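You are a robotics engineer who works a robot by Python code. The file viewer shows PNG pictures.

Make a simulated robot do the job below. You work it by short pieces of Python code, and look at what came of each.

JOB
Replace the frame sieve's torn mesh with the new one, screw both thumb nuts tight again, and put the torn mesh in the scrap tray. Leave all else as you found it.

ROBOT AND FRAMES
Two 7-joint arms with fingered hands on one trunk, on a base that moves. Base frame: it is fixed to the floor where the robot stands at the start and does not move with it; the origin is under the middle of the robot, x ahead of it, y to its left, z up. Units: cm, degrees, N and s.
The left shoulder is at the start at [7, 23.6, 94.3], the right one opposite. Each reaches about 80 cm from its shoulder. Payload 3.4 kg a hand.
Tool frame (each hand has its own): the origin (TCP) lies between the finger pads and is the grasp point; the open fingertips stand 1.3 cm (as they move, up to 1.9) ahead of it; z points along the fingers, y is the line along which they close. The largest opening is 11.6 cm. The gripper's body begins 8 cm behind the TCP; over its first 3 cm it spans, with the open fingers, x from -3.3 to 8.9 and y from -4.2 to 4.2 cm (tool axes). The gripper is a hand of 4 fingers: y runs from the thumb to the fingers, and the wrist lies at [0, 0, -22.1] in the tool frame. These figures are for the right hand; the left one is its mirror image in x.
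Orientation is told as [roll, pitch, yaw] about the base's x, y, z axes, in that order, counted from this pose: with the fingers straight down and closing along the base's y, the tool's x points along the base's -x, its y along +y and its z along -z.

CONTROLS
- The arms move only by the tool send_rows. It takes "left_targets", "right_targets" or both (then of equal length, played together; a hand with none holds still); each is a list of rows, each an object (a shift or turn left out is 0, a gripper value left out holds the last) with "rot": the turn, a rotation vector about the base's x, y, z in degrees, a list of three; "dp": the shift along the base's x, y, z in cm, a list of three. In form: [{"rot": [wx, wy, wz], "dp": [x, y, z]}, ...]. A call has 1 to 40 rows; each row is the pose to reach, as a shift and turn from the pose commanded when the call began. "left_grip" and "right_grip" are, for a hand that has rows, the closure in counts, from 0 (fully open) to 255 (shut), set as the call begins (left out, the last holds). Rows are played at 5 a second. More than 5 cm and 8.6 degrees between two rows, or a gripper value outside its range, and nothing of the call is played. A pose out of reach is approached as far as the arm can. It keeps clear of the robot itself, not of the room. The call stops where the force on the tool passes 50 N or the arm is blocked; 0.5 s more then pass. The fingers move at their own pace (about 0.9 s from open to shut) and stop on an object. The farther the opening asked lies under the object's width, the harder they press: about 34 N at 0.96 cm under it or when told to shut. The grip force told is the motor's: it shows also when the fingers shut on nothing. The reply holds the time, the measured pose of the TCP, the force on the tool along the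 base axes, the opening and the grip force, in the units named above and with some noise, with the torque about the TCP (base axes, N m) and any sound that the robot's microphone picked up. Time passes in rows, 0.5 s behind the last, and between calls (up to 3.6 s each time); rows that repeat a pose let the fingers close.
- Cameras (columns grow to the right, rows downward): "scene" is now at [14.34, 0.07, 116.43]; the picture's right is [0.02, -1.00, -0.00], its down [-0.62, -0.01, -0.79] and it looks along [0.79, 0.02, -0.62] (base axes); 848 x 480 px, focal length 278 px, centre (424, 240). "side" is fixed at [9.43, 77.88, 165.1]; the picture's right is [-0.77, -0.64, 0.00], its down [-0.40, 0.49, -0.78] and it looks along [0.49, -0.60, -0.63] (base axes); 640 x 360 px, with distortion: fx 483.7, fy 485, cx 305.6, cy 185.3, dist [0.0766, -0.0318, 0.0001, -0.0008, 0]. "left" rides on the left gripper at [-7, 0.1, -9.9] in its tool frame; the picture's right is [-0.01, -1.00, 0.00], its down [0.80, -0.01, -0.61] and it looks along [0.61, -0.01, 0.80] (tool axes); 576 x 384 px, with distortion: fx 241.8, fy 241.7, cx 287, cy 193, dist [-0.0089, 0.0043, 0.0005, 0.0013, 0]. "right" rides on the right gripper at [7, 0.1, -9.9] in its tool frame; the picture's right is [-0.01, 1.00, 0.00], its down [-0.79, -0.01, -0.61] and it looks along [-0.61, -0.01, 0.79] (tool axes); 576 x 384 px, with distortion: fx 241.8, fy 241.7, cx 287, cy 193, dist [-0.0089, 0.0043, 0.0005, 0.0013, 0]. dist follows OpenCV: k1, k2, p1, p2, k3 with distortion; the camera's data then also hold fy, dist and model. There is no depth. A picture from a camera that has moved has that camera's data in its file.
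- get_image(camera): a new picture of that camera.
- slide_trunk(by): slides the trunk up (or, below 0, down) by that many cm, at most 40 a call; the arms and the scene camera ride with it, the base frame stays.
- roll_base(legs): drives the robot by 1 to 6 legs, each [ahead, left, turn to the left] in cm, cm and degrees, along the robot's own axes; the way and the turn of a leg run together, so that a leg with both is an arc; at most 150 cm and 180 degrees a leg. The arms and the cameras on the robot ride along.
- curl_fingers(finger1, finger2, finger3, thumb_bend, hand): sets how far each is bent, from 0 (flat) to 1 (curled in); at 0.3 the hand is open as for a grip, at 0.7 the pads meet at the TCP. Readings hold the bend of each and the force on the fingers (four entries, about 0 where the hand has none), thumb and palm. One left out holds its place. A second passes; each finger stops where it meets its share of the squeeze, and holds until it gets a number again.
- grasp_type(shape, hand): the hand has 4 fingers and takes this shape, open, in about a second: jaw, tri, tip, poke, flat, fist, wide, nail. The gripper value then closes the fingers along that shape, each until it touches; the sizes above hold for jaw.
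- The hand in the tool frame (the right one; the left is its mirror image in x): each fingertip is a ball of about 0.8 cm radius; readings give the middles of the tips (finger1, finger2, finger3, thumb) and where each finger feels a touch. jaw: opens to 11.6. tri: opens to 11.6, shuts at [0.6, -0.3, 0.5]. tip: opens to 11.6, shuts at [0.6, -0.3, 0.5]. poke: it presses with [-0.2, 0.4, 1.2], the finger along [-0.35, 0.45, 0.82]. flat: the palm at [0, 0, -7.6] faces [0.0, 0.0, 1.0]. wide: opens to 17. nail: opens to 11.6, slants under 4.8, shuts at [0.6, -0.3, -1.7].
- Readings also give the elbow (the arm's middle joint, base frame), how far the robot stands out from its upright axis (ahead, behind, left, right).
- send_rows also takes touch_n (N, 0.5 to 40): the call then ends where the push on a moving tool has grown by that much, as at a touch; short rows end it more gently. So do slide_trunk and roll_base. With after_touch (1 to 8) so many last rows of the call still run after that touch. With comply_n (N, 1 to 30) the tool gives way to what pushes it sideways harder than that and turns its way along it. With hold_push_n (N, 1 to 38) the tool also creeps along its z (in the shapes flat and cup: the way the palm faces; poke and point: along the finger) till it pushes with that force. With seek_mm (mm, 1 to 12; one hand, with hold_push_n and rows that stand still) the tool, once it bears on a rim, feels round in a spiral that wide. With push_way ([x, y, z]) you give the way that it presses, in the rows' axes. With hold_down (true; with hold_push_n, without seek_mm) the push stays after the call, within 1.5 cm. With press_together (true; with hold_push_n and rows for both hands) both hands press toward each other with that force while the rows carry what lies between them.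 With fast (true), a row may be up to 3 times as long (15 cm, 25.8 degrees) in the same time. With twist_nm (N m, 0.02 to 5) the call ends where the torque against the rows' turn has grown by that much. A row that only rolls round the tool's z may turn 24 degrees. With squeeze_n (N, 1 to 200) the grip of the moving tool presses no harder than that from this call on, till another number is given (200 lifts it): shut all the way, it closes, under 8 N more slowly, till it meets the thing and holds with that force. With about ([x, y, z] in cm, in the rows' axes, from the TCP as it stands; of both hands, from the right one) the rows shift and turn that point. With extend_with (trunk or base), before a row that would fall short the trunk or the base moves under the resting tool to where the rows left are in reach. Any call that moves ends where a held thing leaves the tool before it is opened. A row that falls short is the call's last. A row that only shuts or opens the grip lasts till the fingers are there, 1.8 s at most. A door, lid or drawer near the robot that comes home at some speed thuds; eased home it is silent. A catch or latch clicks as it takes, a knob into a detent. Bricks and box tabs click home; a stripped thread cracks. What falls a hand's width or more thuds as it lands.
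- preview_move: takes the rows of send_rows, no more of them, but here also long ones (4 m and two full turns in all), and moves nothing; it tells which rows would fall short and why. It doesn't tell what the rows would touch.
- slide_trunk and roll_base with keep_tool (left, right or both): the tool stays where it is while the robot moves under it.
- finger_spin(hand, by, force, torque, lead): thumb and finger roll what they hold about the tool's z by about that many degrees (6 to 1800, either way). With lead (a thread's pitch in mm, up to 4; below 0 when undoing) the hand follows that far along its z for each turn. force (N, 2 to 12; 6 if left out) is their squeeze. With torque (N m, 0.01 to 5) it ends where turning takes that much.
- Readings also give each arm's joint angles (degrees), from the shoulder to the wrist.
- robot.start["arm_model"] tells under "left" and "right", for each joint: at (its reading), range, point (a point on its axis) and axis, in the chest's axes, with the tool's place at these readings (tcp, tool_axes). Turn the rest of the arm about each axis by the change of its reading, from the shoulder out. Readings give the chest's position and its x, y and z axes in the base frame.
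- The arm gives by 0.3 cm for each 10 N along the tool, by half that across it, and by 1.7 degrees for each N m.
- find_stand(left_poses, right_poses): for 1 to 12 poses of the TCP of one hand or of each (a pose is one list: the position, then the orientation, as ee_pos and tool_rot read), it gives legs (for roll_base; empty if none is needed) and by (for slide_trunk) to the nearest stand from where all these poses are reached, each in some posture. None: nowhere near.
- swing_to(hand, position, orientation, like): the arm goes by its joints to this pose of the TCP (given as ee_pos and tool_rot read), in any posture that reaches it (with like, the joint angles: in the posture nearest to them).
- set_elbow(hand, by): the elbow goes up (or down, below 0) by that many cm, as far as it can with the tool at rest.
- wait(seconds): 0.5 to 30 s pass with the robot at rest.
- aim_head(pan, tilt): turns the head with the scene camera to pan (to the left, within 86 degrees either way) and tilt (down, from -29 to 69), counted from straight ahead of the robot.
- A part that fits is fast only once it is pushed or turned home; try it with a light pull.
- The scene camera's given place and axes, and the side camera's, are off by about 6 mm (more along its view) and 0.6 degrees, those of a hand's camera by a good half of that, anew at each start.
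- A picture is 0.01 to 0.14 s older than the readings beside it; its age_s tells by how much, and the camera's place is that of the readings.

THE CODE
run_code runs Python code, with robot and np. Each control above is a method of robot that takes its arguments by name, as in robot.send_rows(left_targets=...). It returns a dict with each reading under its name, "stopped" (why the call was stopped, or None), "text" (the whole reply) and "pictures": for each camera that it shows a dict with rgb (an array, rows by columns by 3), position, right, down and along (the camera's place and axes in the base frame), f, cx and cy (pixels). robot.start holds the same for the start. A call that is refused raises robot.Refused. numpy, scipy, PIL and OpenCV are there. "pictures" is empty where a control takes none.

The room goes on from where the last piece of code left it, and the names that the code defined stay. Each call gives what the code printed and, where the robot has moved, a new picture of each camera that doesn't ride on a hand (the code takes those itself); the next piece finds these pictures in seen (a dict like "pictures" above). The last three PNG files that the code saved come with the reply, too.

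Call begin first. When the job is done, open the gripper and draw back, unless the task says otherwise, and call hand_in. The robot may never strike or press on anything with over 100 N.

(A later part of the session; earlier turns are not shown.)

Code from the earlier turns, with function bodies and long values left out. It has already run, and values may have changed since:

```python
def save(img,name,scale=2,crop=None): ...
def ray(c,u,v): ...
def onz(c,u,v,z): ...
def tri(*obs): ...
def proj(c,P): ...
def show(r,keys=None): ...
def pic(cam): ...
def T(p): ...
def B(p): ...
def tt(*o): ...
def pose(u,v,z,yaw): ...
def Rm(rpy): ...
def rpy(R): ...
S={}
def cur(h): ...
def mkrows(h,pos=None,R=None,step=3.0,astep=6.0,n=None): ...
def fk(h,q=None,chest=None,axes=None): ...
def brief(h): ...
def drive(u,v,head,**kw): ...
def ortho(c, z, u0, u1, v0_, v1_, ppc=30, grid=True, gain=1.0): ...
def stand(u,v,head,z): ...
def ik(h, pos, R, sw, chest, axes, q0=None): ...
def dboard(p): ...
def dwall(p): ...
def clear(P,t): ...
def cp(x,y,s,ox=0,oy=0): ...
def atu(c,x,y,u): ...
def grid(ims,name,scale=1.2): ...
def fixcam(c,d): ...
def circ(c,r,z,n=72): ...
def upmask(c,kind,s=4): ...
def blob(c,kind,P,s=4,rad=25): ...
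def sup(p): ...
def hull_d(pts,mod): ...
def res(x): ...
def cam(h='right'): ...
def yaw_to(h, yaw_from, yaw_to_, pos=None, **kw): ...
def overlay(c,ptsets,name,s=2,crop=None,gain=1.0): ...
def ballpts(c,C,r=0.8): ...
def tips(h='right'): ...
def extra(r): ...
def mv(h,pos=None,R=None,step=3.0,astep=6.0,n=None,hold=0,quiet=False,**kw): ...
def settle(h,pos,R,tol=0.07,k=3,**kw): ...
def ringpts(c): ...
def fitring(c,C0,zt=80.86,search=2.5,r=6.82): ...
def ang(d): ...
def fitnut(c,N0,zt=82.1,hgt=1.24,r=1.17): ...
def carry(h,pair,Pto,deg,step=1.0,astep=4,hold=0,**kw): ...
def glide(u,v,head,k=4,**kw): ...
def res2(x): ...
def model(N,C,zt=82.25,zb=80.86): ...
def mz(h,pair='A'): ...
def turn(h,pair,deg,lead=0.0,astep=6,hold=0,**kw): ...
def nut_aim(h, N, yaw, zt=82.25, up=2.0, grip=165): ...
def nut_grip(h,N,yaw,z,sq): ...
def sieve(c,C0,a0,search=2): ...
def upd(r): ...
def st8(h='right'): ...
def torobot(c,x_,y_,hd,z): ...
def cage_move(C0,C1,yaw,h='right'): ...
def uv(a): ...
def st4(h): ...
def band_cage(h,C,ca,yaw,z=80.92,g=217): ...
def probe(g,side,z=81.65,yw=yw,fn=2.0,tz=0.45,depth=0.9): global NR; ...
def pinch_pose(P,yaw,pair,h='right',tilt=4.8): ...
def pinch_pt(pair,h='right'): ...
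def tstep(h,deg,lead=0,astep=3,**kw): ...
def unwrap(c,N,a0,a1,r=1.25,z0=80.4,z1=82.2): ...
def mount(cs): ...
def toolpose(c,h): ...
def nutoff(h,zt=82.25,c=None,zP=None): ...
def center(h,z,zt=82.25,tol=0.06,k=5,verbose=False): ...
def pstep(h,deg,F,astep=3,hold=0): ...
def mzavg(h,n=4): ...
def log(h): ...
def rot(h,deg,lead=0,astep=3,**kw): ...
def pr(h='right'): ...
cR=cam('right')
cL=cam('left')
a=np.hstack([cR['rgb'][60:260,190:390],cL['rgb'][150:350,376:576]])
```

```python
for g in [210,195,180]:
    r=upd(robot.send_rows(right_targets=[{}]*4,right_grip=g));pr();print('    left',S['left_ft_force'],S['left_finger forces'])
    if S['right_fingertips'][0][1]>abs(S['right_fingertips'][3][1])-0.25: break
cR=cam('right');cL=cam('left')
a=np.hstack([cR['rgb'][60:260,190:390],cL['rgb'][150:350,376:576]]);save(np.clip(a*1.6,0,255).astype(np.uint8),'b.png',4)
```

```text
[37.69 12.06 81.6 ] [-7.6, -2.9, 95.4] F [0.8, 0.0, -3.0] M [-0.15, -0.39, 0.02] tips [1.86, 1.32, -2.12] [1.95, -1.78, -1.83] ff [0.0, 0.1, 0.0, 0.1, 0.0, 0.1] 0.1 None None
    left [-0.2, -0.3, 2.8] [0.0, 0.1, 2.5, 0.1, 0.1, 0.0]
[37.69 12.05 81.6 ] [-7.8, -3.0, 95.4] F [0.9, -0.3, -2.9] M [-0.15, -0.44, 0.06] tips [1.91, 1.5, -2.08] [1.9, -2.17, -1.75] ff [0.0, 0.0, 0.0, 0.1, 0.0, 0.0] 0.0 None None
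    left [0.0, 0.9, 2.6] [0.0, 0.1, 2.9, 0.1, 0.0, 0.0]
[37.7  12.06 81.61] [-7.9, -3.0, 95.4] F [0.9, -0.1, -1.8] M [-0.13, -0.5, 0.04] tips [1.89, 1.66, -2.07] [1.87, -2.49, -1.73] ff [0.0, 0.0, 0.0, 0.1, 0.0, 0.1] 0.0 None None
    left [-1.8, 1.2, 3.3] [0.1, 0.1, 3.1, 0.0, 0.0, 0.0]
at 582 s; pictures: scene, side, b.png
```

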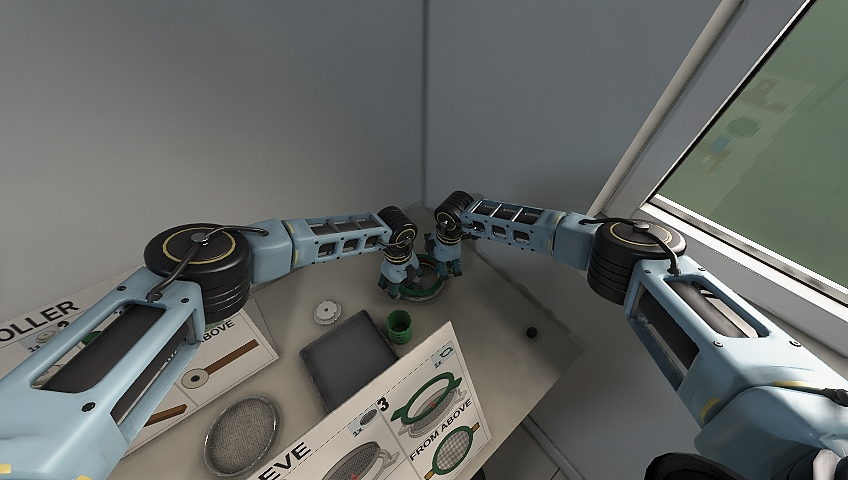

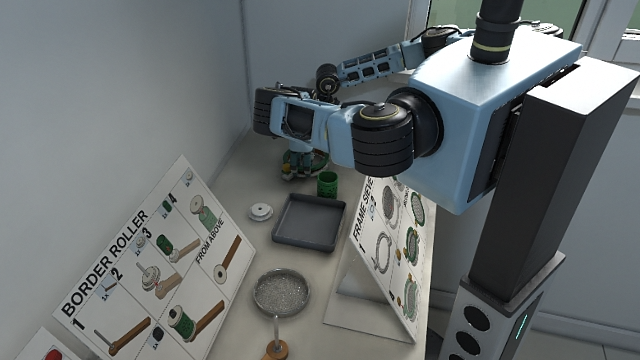

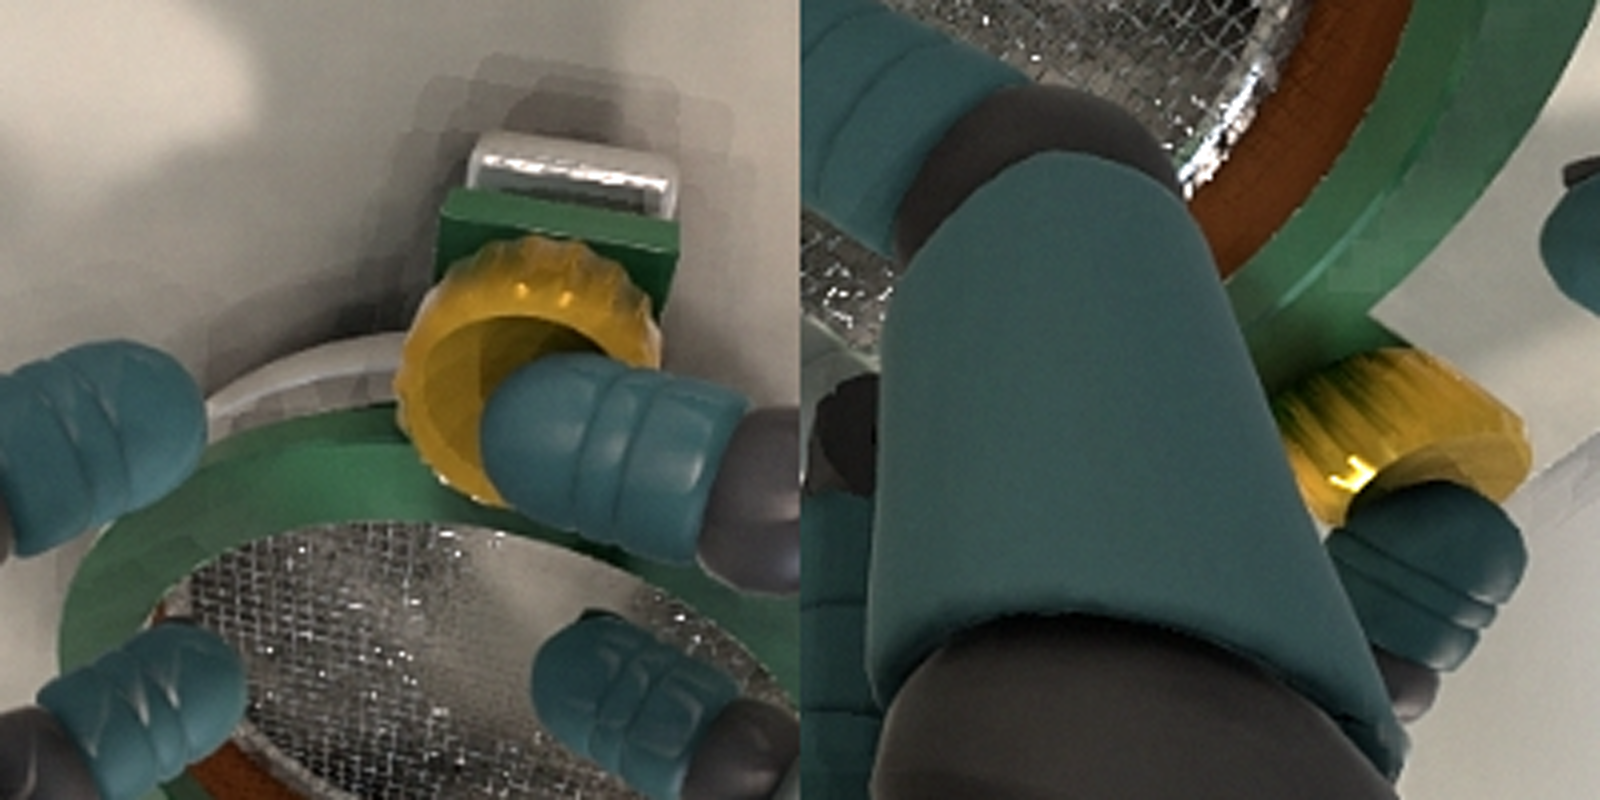

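```python
print([T(t).round(2) for t in tips('right')]);print([T(t).round(2) for t in tips('left')])
st4('left')
cR=cam('right');cL=cam('left')
print(sieve(cR,[38.5,18.4],74,search=1.5));print(sieve(cL,[38.5,18.4],74,search=1.5))
save(np.clip(cR['rgb']*1.4,0,255).astype(np.uint8),'r.png');save(np.clip(cL['rgb']*1.4,0,255).astype(np.uint8),'l.png');save(pic('side'),'s.png',8,crop=(250,110,360,200))
```

```text
[array([35.22, 10.84, 83.33]), array([35.74, 14.65, 83.03]), array([40.46, 12.97, 83.7 ]), array([39.13,  9.45, 83.57])]
[array([40.14, 25.89, 80.46]), array([36.33, 25.36, 80.5 ]), array([36.67, 22.03, 80.48]), array([40.39, 22.4 , 80.41])]
   left tcp [38.42 23.9  80.95] w 1.78 gf 0.0 tips [[1.78, 0.48], [1.68, 0.46], [-1.66, 0.48], [-1.71, 0.53]] ff [0.1, 0.1, 3.1, 0.0, 0.0, 0.0] F [-1.8, 1.2, 3.3] touch [None, None, [2.34, -1.78, 1.45], None]
C [40.22 19.89] 24 NR None 0 NL [42.74 26.58] 0.54 
(array([40.22, 19.89]), None, array([42.74, 26.58]))
C [37.82 17.16] 71 NR [34.79  8.96] 0.21 NL None 0 
(array([37.82, 17.16]), array([34.79,  8.96]), None)
at 582 s; pictures: r.png, l.png, s.png
```

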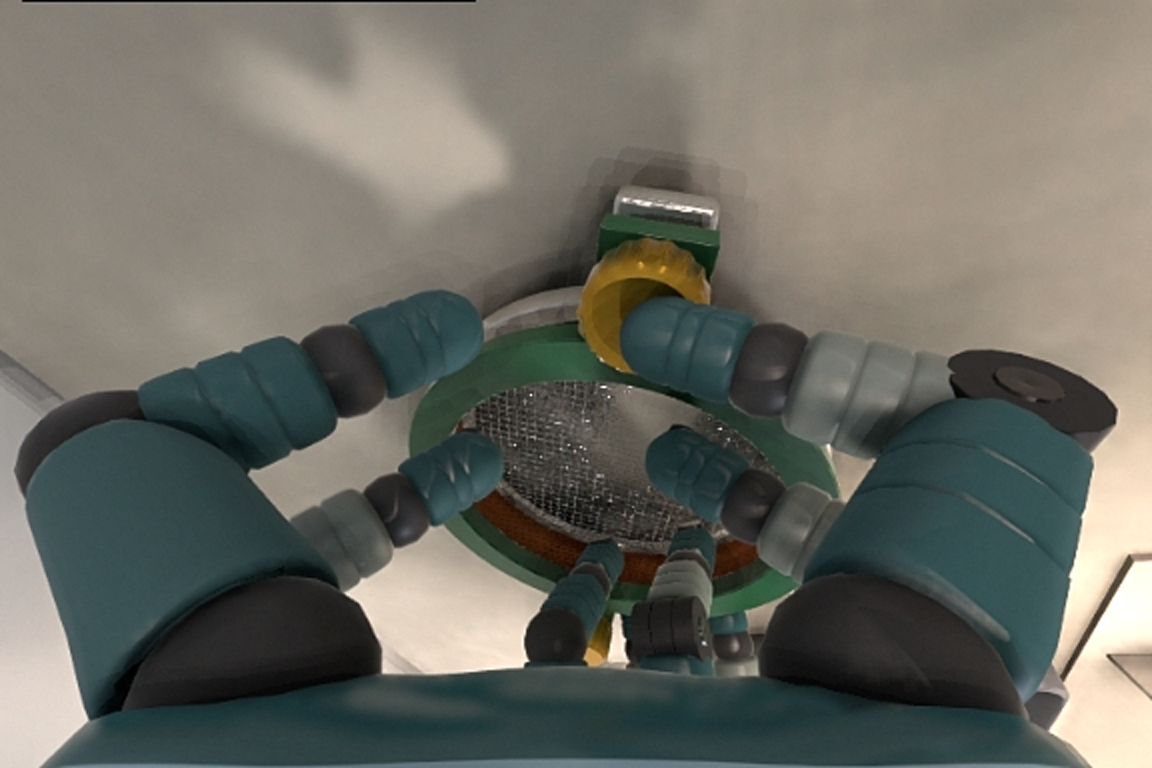

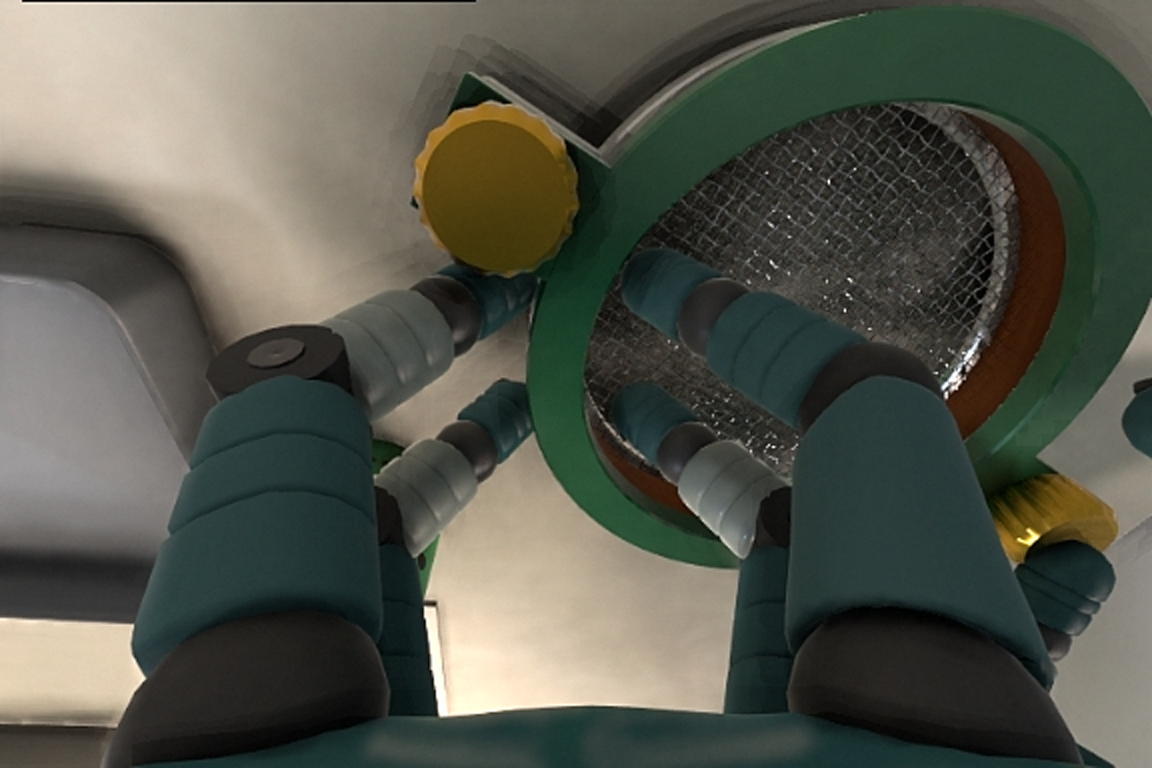

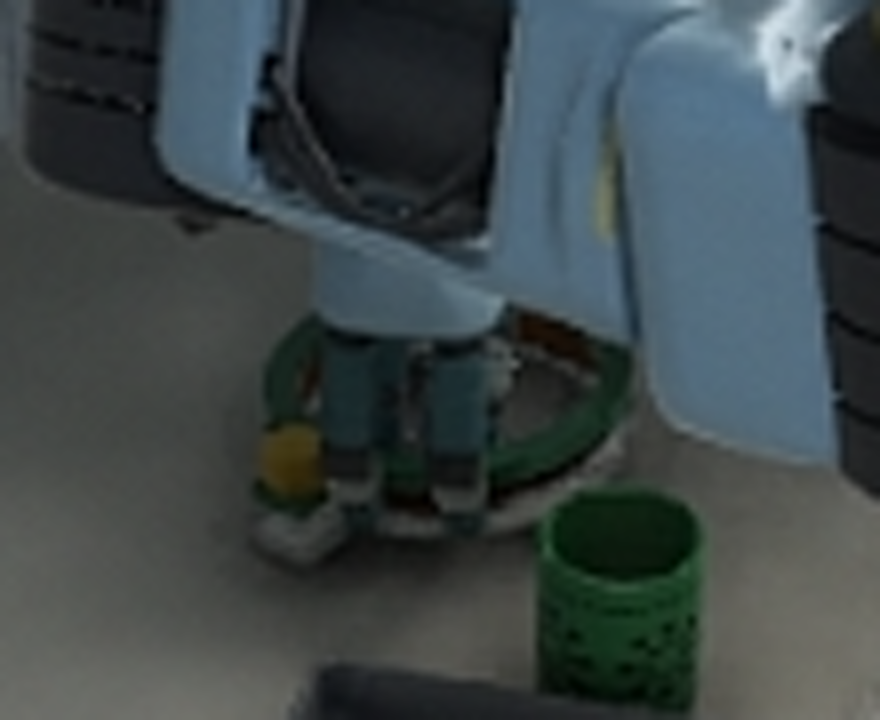

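```python
def rotabout(h,rv,dp,P,n=2,**kw):
    ab=(np.array(P)-cur(h)[0]).tolist()
    rows=[{'rot':(np.array(rv)*(i+1)/n).tolist(),'dp':(np.array(dp)*(i+1)/n).tolist()} for i in range(n)];rows+=[rows[-1]]*2
    return upd(robot.send_rows(**{h+'_targets':rows},about=ab,**kw))
def pr2():
    print(T(tips('right')[0]),S['right_tool_rot'],'F',S.get('right_mean force'),'M',S['right_wrist_torque'],'tip',S['right_fingertips'][0],S['right_fingertips'][3],'ff',S['right_finger forces'][0],'| L',S.get('left_mean force'),S['left_finger forces'][:4],S['stopped'])
r=upd(robot.send_rows(right_targets=[{}]*4,right_grip=205));pr2()
for i in range(4):
    F=S['right_mean force'];dz=float(np.clip(F[2]*0.06,-0.2,0.2))
    rotabout('right',[0,-3,0],[0,0,dz],tips('right')[0]);pr2()
```

```text
[35.28 10.63 83.41] [-7.7, -3.0, 95.5] F [-0.41, -0.91, -1.9] M [-0.18, -0.4, -0.01] tip [1.85, 1.42, -2.11] [1.87, -1.9, -1.66] ff 0.0 | L [-0.04, 0.77, 3.07] [0.0, 0.0, 2.7, 0.1] None
[35.09 10.68 83.29] [-10.4, -2.4, 95.6] F [-0.16, -2.35, -1.67] M [-0.16, -0.32, 0.03] tip [1.9, 1.56, -1.98] [1.87, -1.9, -1.66] ff 0.1 | L [0.25, 1.32, 0.92] [0.1, 0.4, 1.7, 0.1] None
[35.2  10.74 82.92] [-13.2, -2.3, 95.3] F [-0.12, -0.74, -0.87] M [-0.09, -0.24, 0.04] tip [1.89, 1.54, -1.91] [1.87, -1.9, -1.66] ff 0.0 | L [-0.14, 0.49, 0.37] [0.1, 0.4, 0.1, 0.0] None
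[34.99 10.77 82.81] [-16.0, -2.2, 95.8] F [0.09, -0.04, -0.79] M [-0.04, -0.13, 0.01] tip [1.91, 1.69, -1.94] [1.87, -1.9, -1.66] ff 0.1 | L [-0.57, 0.07, -1.12] [0.0, 0.0, 0.0, 0.0] None
[34.95 10.77 82.71] [-19.1, -1.9, 96.0] F [0.5, -0.47, -1.65] M [-0.07, -0.14, -0.03] tip [1.92, 1.81, -1.79] [1.87, -1.9, -1.66] ff 1.0 | L [-0.32, 1.18, 0.57] [0.0, 0.0, 0.1, 0.0] None
at 588 s; pictures: scene, side
```

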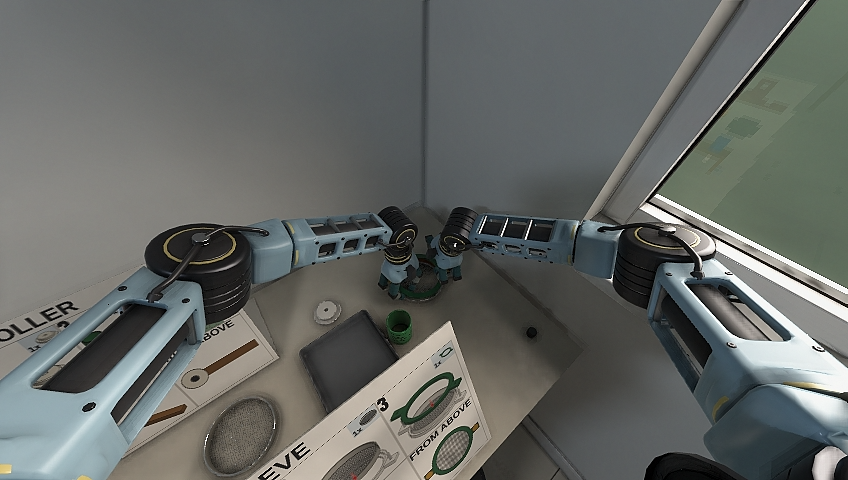

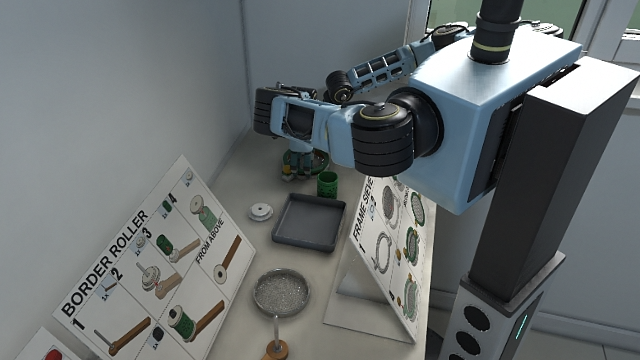

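```python
brief('right');st4('right')
cR=cam('right');cL=cam('left')
a=np.hstack([cR['rgb'][60:260,190:390],cL['rgb'][150:350,376:576]]);save(np.clip(a*1.6,0,255).astype(np.uint8),'b.png',4)
print(sieve(cL,[38.5,18.4],74,search=1.5))
```

```text
right stop: None | T [37.76 11.88 81.68] B [85.2, -17.88, 81.68] rot [-19.1, -1.9, 96.0] F [0.9, -0.9, -2.2] M [-0.07, -0.14, -0.03] w 2.24 ff 0.1
   q [71.8, 25.9, -99.9, 76.8, -116.4, 54.1, 47.4] sh [-11.92  27.28 122.62] el [  3.32   6.05 114.05] wr [ 30.54  13.76 102.68] t 587.9
   right tcp [37.76 11.88 81.68] w 2.24 gf 0.1 tips [[1.81, -1.79], [2.04, -1.71], [-2.03, -1.75], [-1.9, -1.66]] ff [1.0, 0.1, 0.1, 0.0, 0.0, 0.0] F [0.9, -0.9, -2.2] touch [[1.94, 2.03, -1.39], None, None, None]
C [38.76 18.09] 68 NR [35.44  9.81] 0.18 NL [42.29 25.6 ] 0.48 (np.float64(17.220014356440917), 66.55284290101164)
(array([38.76, 18.09]), array([35.44,  9.81]), array([42.29, 25.6 ]))
at 592 s; pictures: b.png
```

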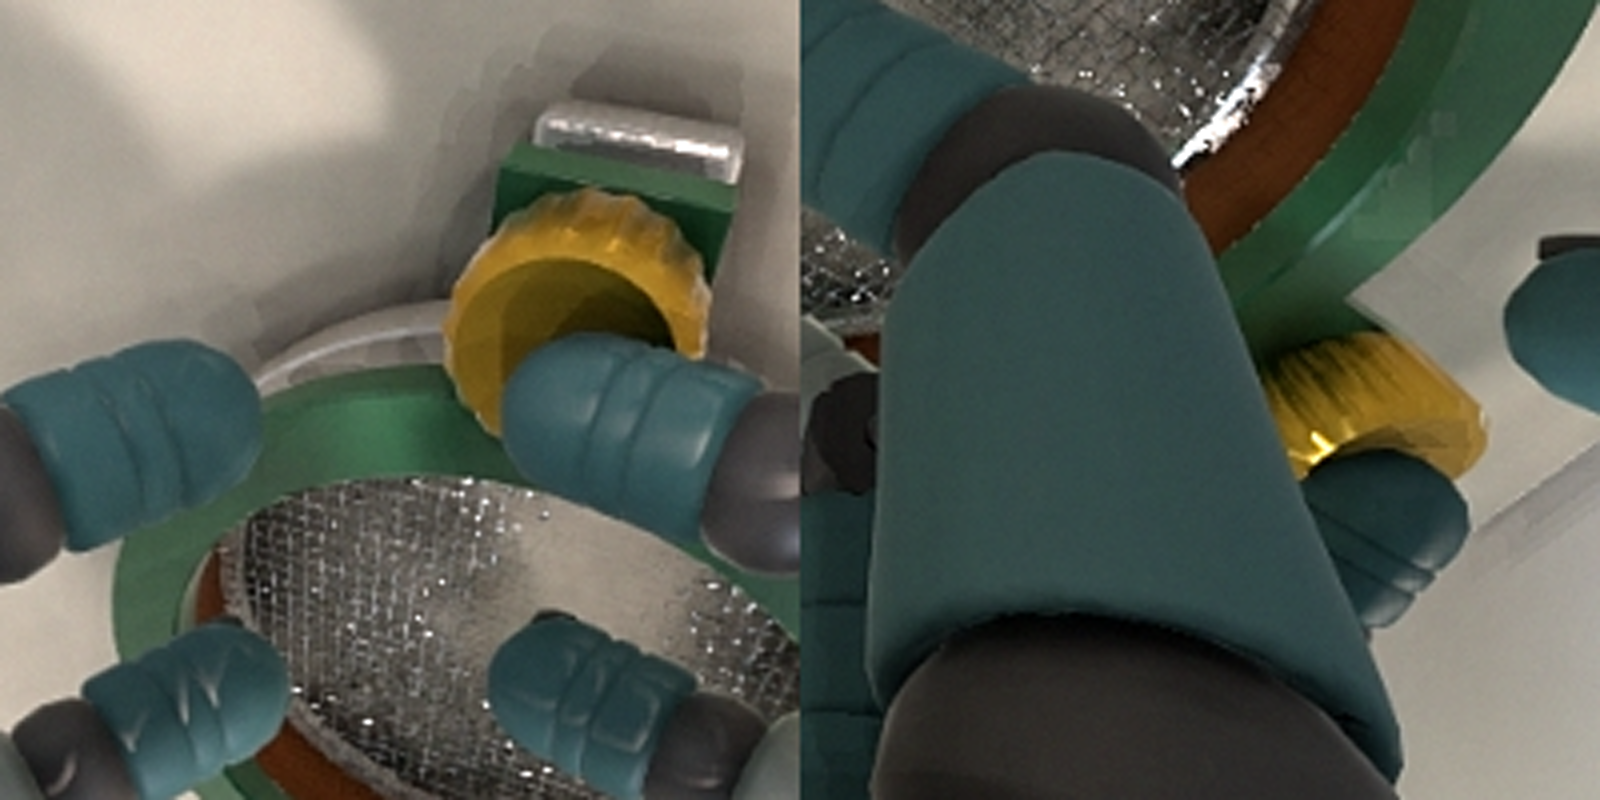

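```python
cR=cam('right')
N=T(onz(cR,335,148.7,82.3))[:2];print(N)
overlay(cR,[circ(N,1.1,82.3,36),circ(N,1.25,80.9,36)],'a.png',5,crop=(260,70,400,210),gain=1.6)
imgs=[cR]
def mzN(h,N):
    rr=(B([*N,82])-cur(h)[0])/100;F=np.array(S.get(h+'_mean force') or S[h+'_ft_force'])
    return np.round(np.array(S[h+'_wrist_torque'])-np.cross(rr,F),3)
for i in range(4):
    rotabout('right',[0,0,3],[0,0,0],B([*N,82.3]),n=1);pr2();print('    M@N',mzN('right',N),'el',T(S['right_elbow']));imgs.append(cam('right'))
save(np.clip(np.hstack([c['rgb'][70:210,270:390] for c in imgs])*1.6,0,255).astype(np.uint8),'b.png',3)
```

```text
[34.88 10.4 ]
[34.88 10.81 82.72] [-19.0, -1.9, 98.6] F [0.04, 0.35, 0.59] M [-0.04, 0.03, 0.01] tip [1.97, 1.92, -1.91] [1.87, -1.9, -1.66] ff 1.3 | L [-0.09, 0.11, -0.05] [0.0, 0.0, 0.1, 0.1] None
    M@N [-0.02  0.02  0.02] el [  3.32   5.93 114.17]
[34.83 10.82 82.76] [-18.8, -2.0, 101.7] F [0.26, 0.95, 0.17] M [-0.02, 0.0, 0.0] tip [1.97, 1.92, -1.91] [1.87, -1.9, -1.66] ff 2.7 | L [0.26, 0.32, 0.02] [0.0, 0.0, 0.1, 0.0] None
    M@N [-0.01 -0.    0.01] el [  2.94   5.65 114.05]
[34.76 10.68 82.71] [-19.1, -2.1, 104.6] F [0.33, 0.44, -1.33] M [0.01, -0.15, 0.03] tip [1.97, 1.92, -1.91] [1.87, -1.9, -1.66] ff 1.2 | L [-0.12, 0.21, 0.24] [0.0, 0.1, 0.1, 0.0] None
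    M@N [-0.03 -0.13  0.03] el [  2.87   5.75 114.1 ]
[34.87 10.8  82.68] [-19.2, -2.0, 107.6] F [0.52, 0.41, -2.15] M [0.03, -0.06, -0.01] tip [1.97, 1.92, -1.91] [1.87, -1.9, -1.66] ff 1.0 | L [-0.08, 0.18, 0.36] [0.0, 0.0, 0.0, 0.0] None
    M@N [-0.03 -0.03 -0.02] el [  2.52   5.74 114.03]
at 595 s; pictures: scene, side, a.png, b.png
```

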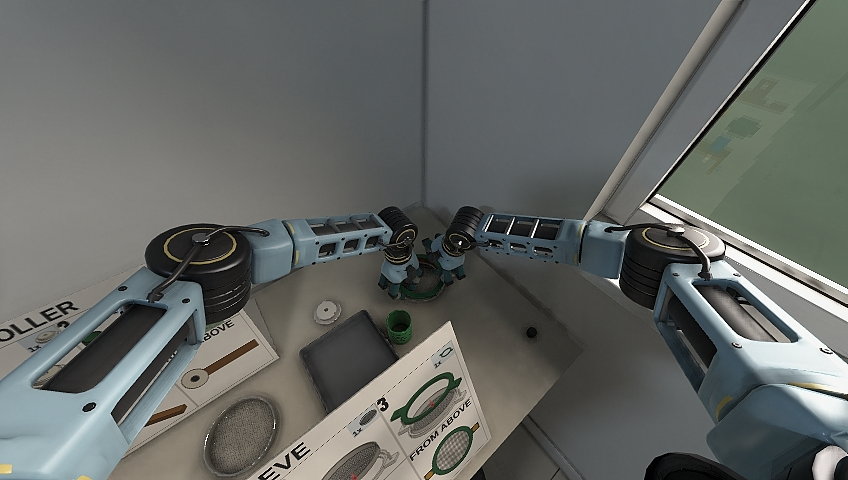

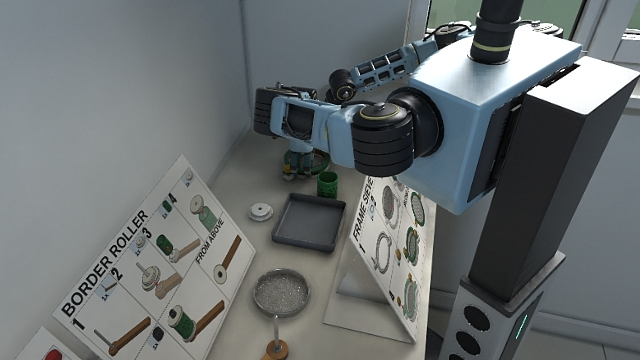

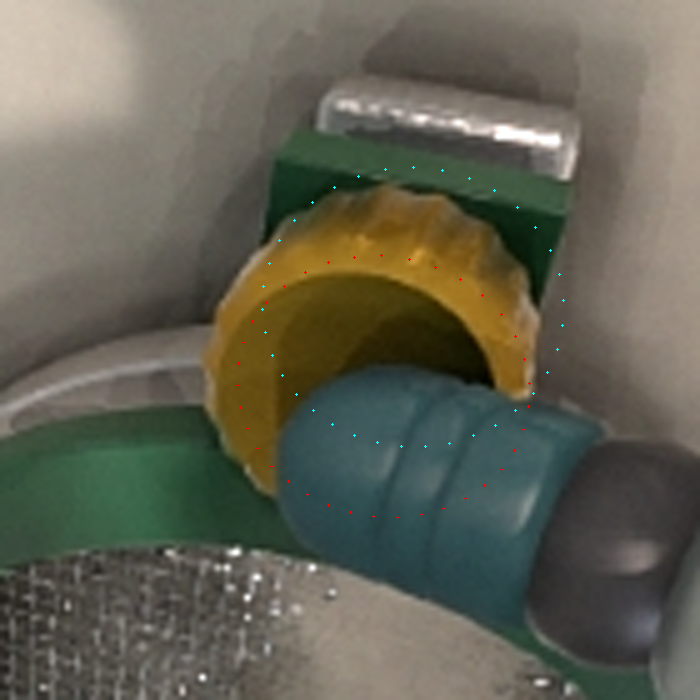

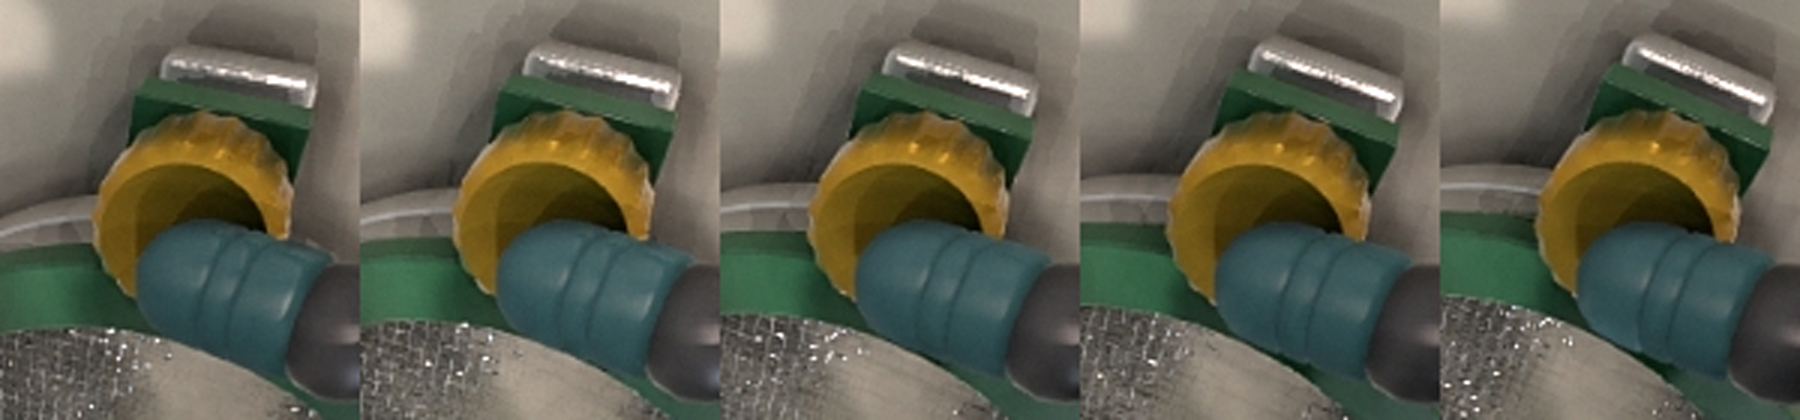

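```python
imgs=[]
d=np.r_[B(uv(172))-B([0,0]),0]
for i in range(5):
    F=S['right_mean force'];dz=float(np.clip(F[2]*0.03,-0.08,0.08))
    rotabout('right',[0,0,0],d*0.25+[0,0,dz],tips('right')[0],n=1);pr2();print('   ',S.get('right_touch'));imgs.append(cam('right'))
    if np.linalg.norm(S['right_mean force'])>5: break
save(np.clip(np.hstack([c['rgb'][70:210,250:390] for c in imgs])*1.6,0,255).astype(np.uint8),'b.png',2.6)
```

```text
[34.53 10.69 82.59] [-19.2, -1.9, 107.7] F [0.36, 0.34, -2.53] M [-0.05, -0.12, 0.02] tip [1.97, 1.92, -1.91] [1.87, -1.9, -1.66] ff 0.1 | L [0.0, -0.61, 1.02] [0.0, 0.1, 0.0, 0.0] None
    None
[34.53 10.69 82.68] [-19.2, -1.9, 107.6] F [1.4, 0.95, -1.7] M [-0.1, -0.22, -0.04] tip [1.93, 1.81, -1.82] [1.87, -1.9, -1.66] ff 2.1 | L [-0.28, -0.67, 1.4] [0.0, 0.1, 0.1, 0.1] None
    [[1.86, 2.04, -1.37], None, None, None]
[34.05 10.83 82.56] [-19.1, -1.8, 107.6] F [0.3, 1.55, -0.36] M [-0.05, -0.03, -0.03] tip [1.93, 1.81, -1.82] [1.87, -1.9, -1.66] ff 0.1 | L [-0.47, -0.56, 0.97] [0.0, 0.1, 0.0, 0.0] None
    None
[34.16 10.97 82.49] [-19.1, -1.8, 107.6] F [0.95, 1.65, 0.0] M [-0.14, -0.1, -0.05] tip [1.96, 1.66, -1.81] [1.87, -1.9, -1.66] ff 0.0 | L [-0.72, -0.78, 1.67] [0.1, 0.1, 0.1, 0.1] None
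    None
[33.83 10.97 82.56] [-19.1, -1.9, 107.6] F [1.19, 2.01, -0.18] M [-0.09, -0.15, -0.09] tip [1.96, 1.66, -1.81] [1.87, -1.9, -1.66] ff 0.0 | L [-0.98, -1.15, 1.62] [0.0, 0.1, 0.0, 0.0] None
    None
at 604 s; pictures: scene, side, b.png
```

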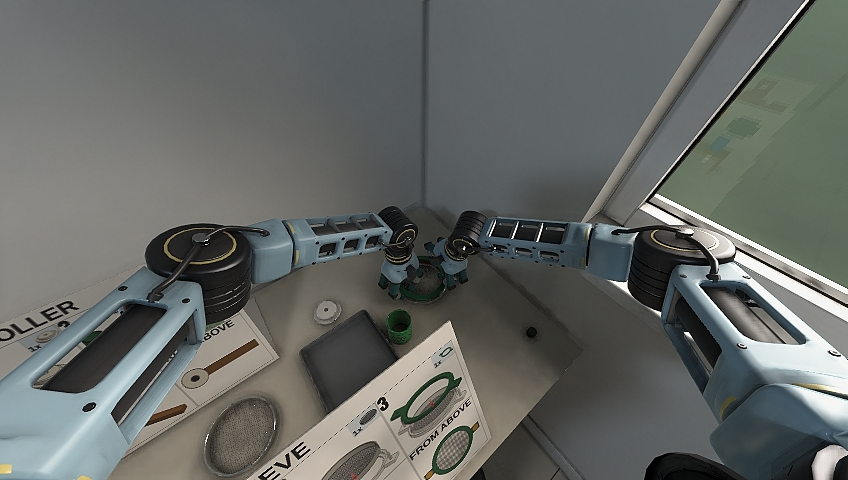

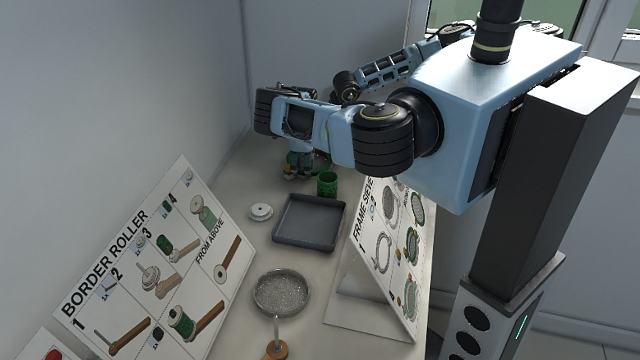

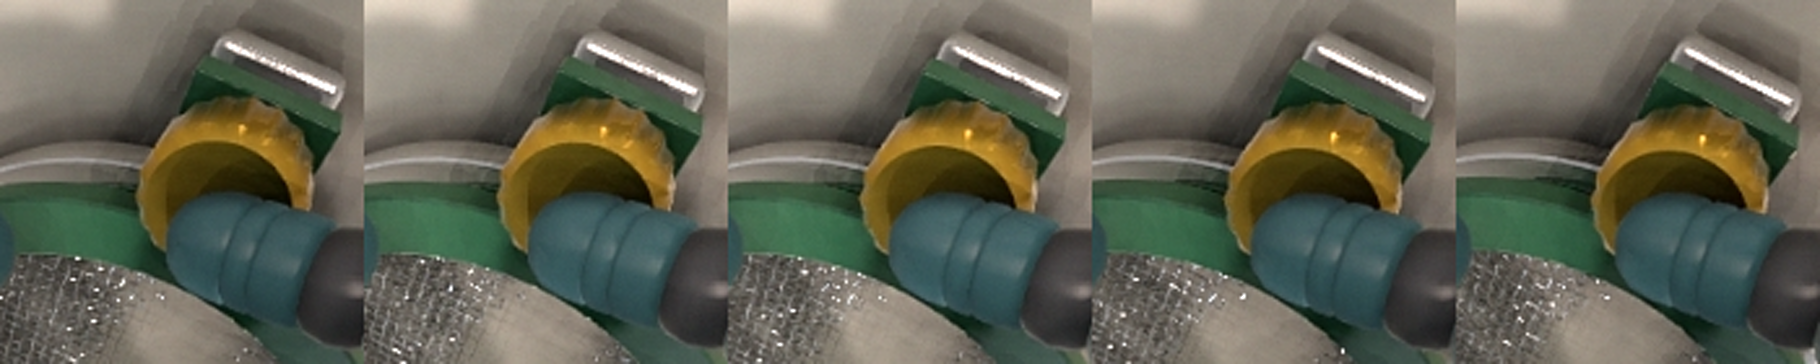

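```python
rotabout('right',[0,0,0],-d*1.3+[0,0,0.05],tips('right')[0],n=3);pr2()
imgs=[cam('right')]
Ln=T(S['left_ee_pos'])[:2]-T(tips('right')[0])[:2];print(ang(Ln))
e=np.r_[B(Ln/np.linalg.norm(Ln))-B([0,0]),0]
for i in range(6):
    F=S['right_mean force'];dz=float(np.clip(F[2]*0.02,-0.06,0.06))
    rotabout('right',[0,0,0],e*0.25+[0,0,dz],tips('right')[0],n=1);pr2();imgs.append(cam('right'))
    if np.linalg.norm(S['right_mean force'])>7: break
st4('left')
save(np.clip(np.hstack([c['rgb'][60:210,270:390] for c in imgs])*1.6,0,255).astype(np.uint8),'b.png',2.2)
save(np.clip(cam('left')['rgb']*1.4,0,255).astype(np.uint8),'l.png')
```

```text
[34.73 10.77 82.59] [-19.1, -1.9, 107.7] F [-0.35, -1.32, -0.51] M [-0.06, -0.14, -0.03] tip [1.91, 1.97, -1.81] [1.87, -1.9, -1.66] ff 0.0 | L [-0.36, 0.31, 0.82] [0.0, 0.1, 0.0, 0.0] None
74.05779779988909
[35.07 10.98 82.58] [-19.1, -1.9, 107.7] F [0.62, -2.26, -0.29] M [-0.07, -0.03, 0.03] tip [1.89, 1.82, -1.75] [1.87, -1.9, -1.66] ff 0.1 | L [-0.39, 1.41, 0.98] [0.1, 0.1, 0.1, 0.1] None
[35.11 11.27 82.56] [-19.1, -1.8, 107.7] F [0.71, -3.01, 0.08] M [-0.06, -0.01, 0.03] tip [1.89, 1.82, -1.75] [1.87, -1.9, -1.66] ff 3.3 | L [-0.5, 1.36, 0.74] [0.0, 0.1, 0.0, 0.0] None
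[35.19 11.41 82.52] [-19.2, -1.8, 107.7] F [1.07, -3.36, -0.58] M [-0.11, -0.17, 0.02] tip [1.89, 1.82, -1.75] [1.87, -1.9, -1.66] ff 0.1 | L [-0.85, 2.52, 1.18] [0.0, 0.0, 0.1, 0.0] None
[35.23 11.81 82.64] [-19.3, -1.9, 107.6] F [0.82, -3.12, -0.87] M [0.08, -0.06, 0.07] tip [1.89, 1.82, -1.75] [1.87, -1.9, -1.66] ff 0.1 | L [-0.72, 2.79, 1.22] [0.0, 0.1, 0.0, 0.1] None
[35.39 12.03 82.56] [-19.0, -2.1, 107.7] F [0.74, -3.07, 0.71] M [0.02, 0.02, 0.01] tip [1.89, 1.82, -1.75] [1.87, -1.9, -1.66] ff 2.6 | L [-1.01, 2.07, 0.2] [0.0, 0.0, 0.0, 0.1] None
[35.27 12.33 82.49] [-18.9, -1.9, 107.7] F [0.87, -0.49, 0.95] M [-0.11, 0.08, -0.03] tip [1.97, 1.95, -1.68] [1.87, -1.9, -1.66] ff 0.1 | L [-0.86, 1.62, 1.63] [0.1, 0.1, 0.0, 0.1] None
   left tcp [38.36 23.92 81.03] w 1.77 gf 0.0 tips [[1.74, 0.51], [1.92, 0.46], [-1.59, 0.47], [-1.7, 0.54]] ff [0.1, 0.1, 0.0, 0.1, 0.0, 0.1] F [-0.9, 1.2, 1.1] touch None
at 614 s; pictures: scene, side, b.png, l.png
```

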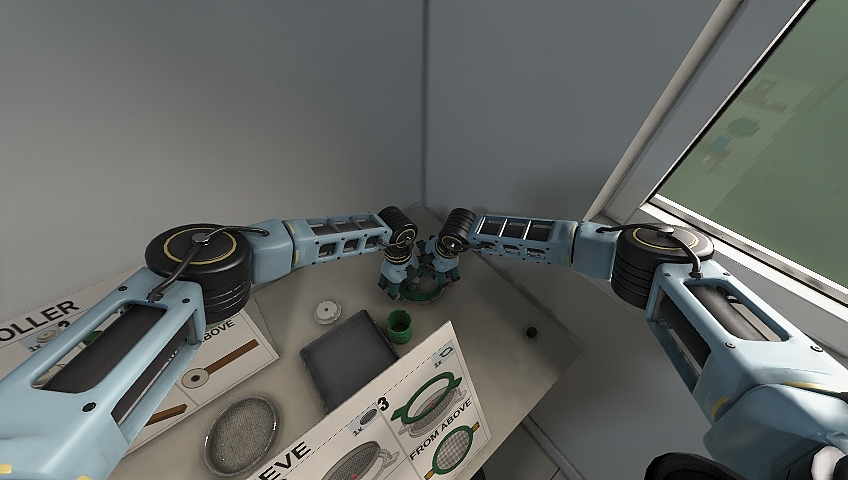

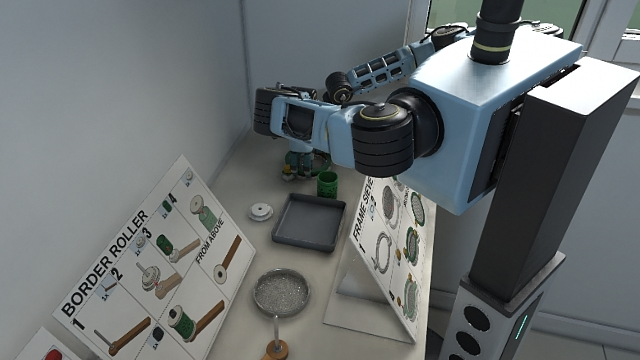

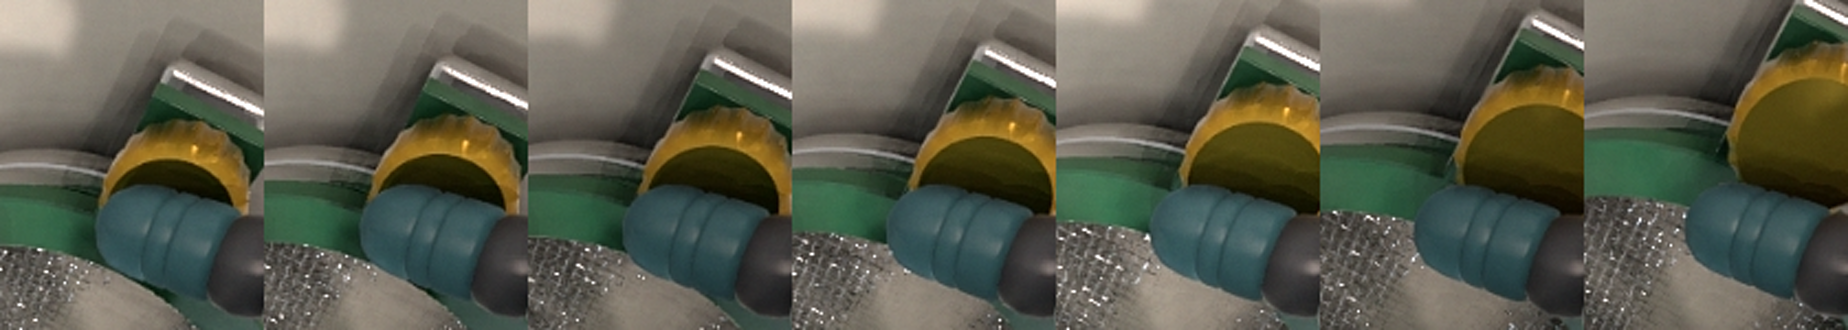

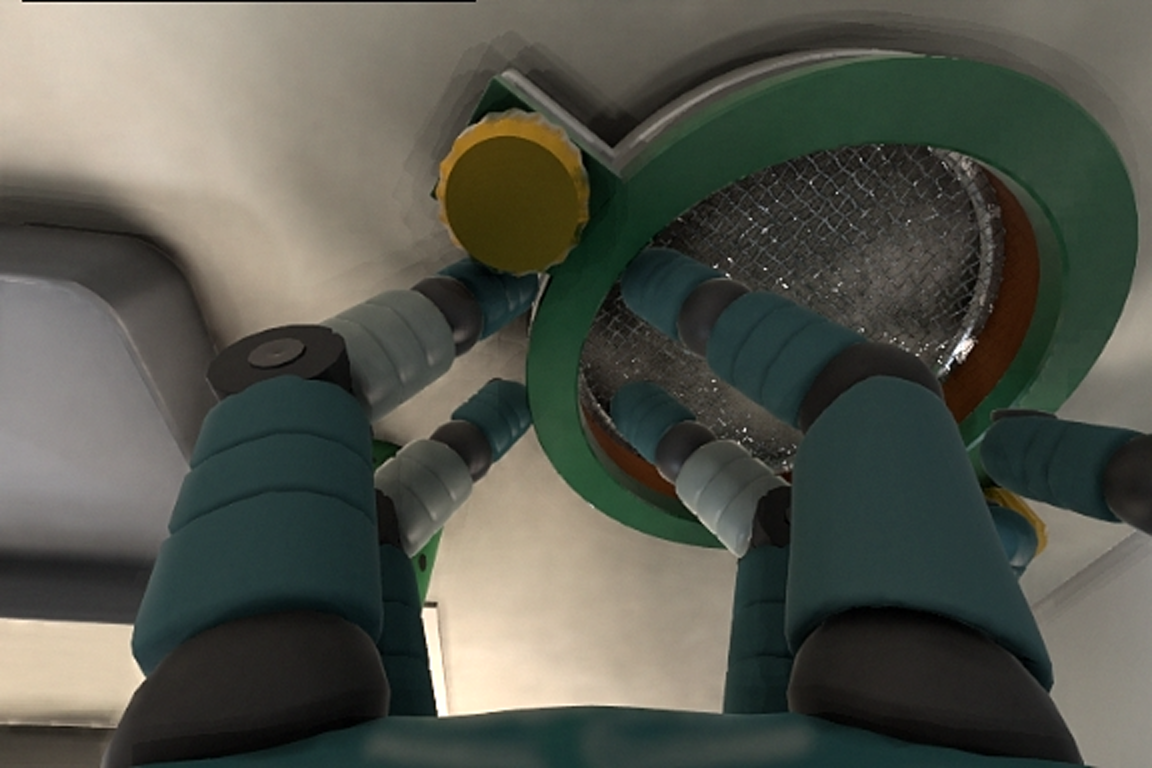

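```python
e=np.r_[B(uv(45))-B([0,0]),0]
rotabout('right',[0,0,0],e*0.45,tips('right')[0],n=2,touch_n=5);pr2()
for i in range(3):
    rotabout('right',[0,0,0],[0,0,0.5],tips('right')[0],n=1);pr2()
    if S['right_mean force'][2]<-2.5: break
c=cam('right');save(np.clip(c['rgb']*1.4,0,255).astype(np.uint8),'r.png')
```

```text
[35.53 12.62 82.44] [-18.8, -2.1, 107.5] F [-0.21, 0.3, -0.09] M [0.01, 0.0, -0.01] tip [1.9, 2.01, -1.72] [1.87, -1.9, -1.66] ff 0.1 | L [-0.04, -1.11, 0.58] [0.1, 0.0, 0.0, 0.0] None
[35.56 12.55 82.91] [-19.0, -2.1, 107.6] F [-0.54, -0.27, 0.03] M [-0.01, -0.03, 0.0] tip [1.9, 2.01, -1.72] [1.87, -1.9, -1.66] ff 0.0 | L [-0.46, -0.65, 0.68] [0.0, 0.0, 0.0, 0.0] None
[35.58 12.64 83.44] [-18.9, -2.0, 107.6] F [-0.07, -0.08, -0.02] M [0.0, -0.03, 0.02] tip [1.9, 2.01, -1.72] [1.87, -1.9, -1.66] ff 0.1 | L [-0.34, -0.71, 0.4] [0.0, 0.1, 0.1, 0.0] None
[35.59 12.65 83.87] [-19.0, -2.0, 107.6] F [-0.05, -0.65, 0.18] M [0.01, -0.02, 0.0] tip [1.9, 2.01, -1.72] [1.87, -1.9, -1.66] ff 0.1 | L [-0.53, -0.45, 0.51] [0.0, 0.0, 0.1, 0.0] None
at 617 s; pictures: scene, side, r.png
```

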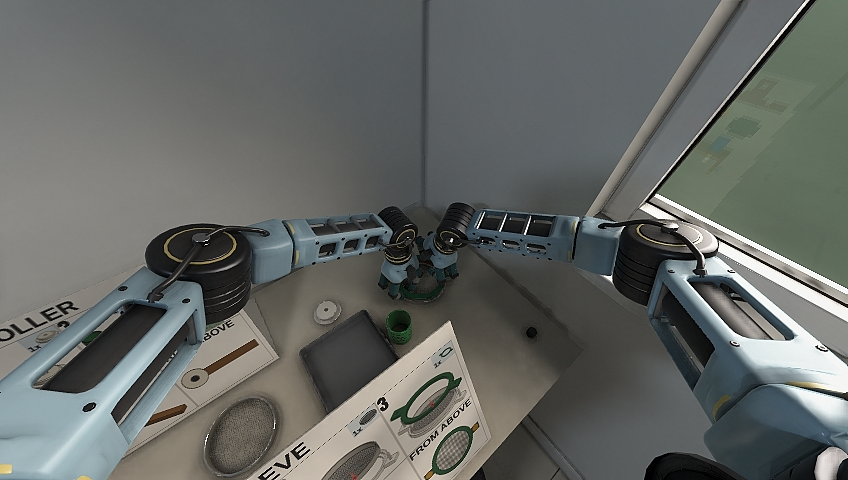

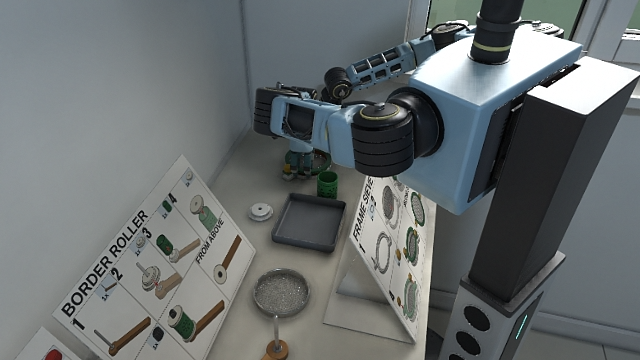

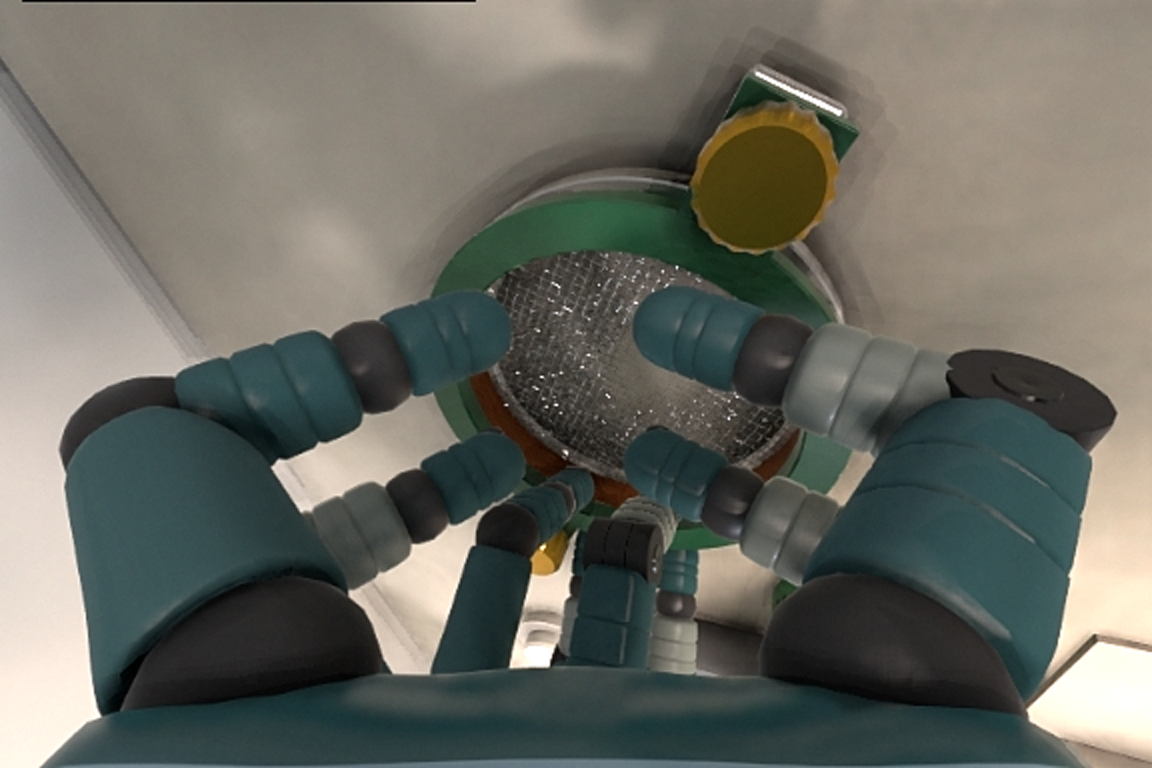

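```python
p,R=pinch_pose([34.3,10.3,85.5],86,'A');mv('right',p,R,step=1,astep=4,hold=1,right_grip=175)
c=cam('right');C,NR,NL=sieve(c,[38.2,18.0],62,search=1.5)
overlay(c,[circ(C,6.82,80.86),circ(NR,1.1,82.27,24)],'r.png',2,gain=1.4)
st4('left')
```

```text
right stop: None | T [35.23 12.02 83.94] B [82.85, -18.82, 83.94] rot [0.0, -4.9, 86.4] F [-0.6, -0.4, -0.3] M [-0.02, -0.03, 0.0] w 3.68 ff 0.1
   q [73.6, 21.9, -94.2, 65.4, -96.1, 71.0, 39.8] sh [-11.8   27.23 122.57] el [  5.22   7.05 114.87] wr [ 34.25  10.44 106.2 ] t 619.0
C [38.12 18.06] 39 NR [34.14 10.78] 0.44 NL [41.96 24.99] 0.6 (np.float64(16.217795073009782), 61.157918895214834)
   left tcp [38.39 24.   80.85] w 1.76 gf 0.0 tips [[1.74, 0.51], [1.67, 0.45], [-1.59, 0.47], [-1.7, 0.54]] ff [0.0, 0.0, 0.0, 0.1, 0.0, 0.0] F [-1.6, -0.8, 1.5] touch None
at 619 s; pictures: scene, side, r.png
```

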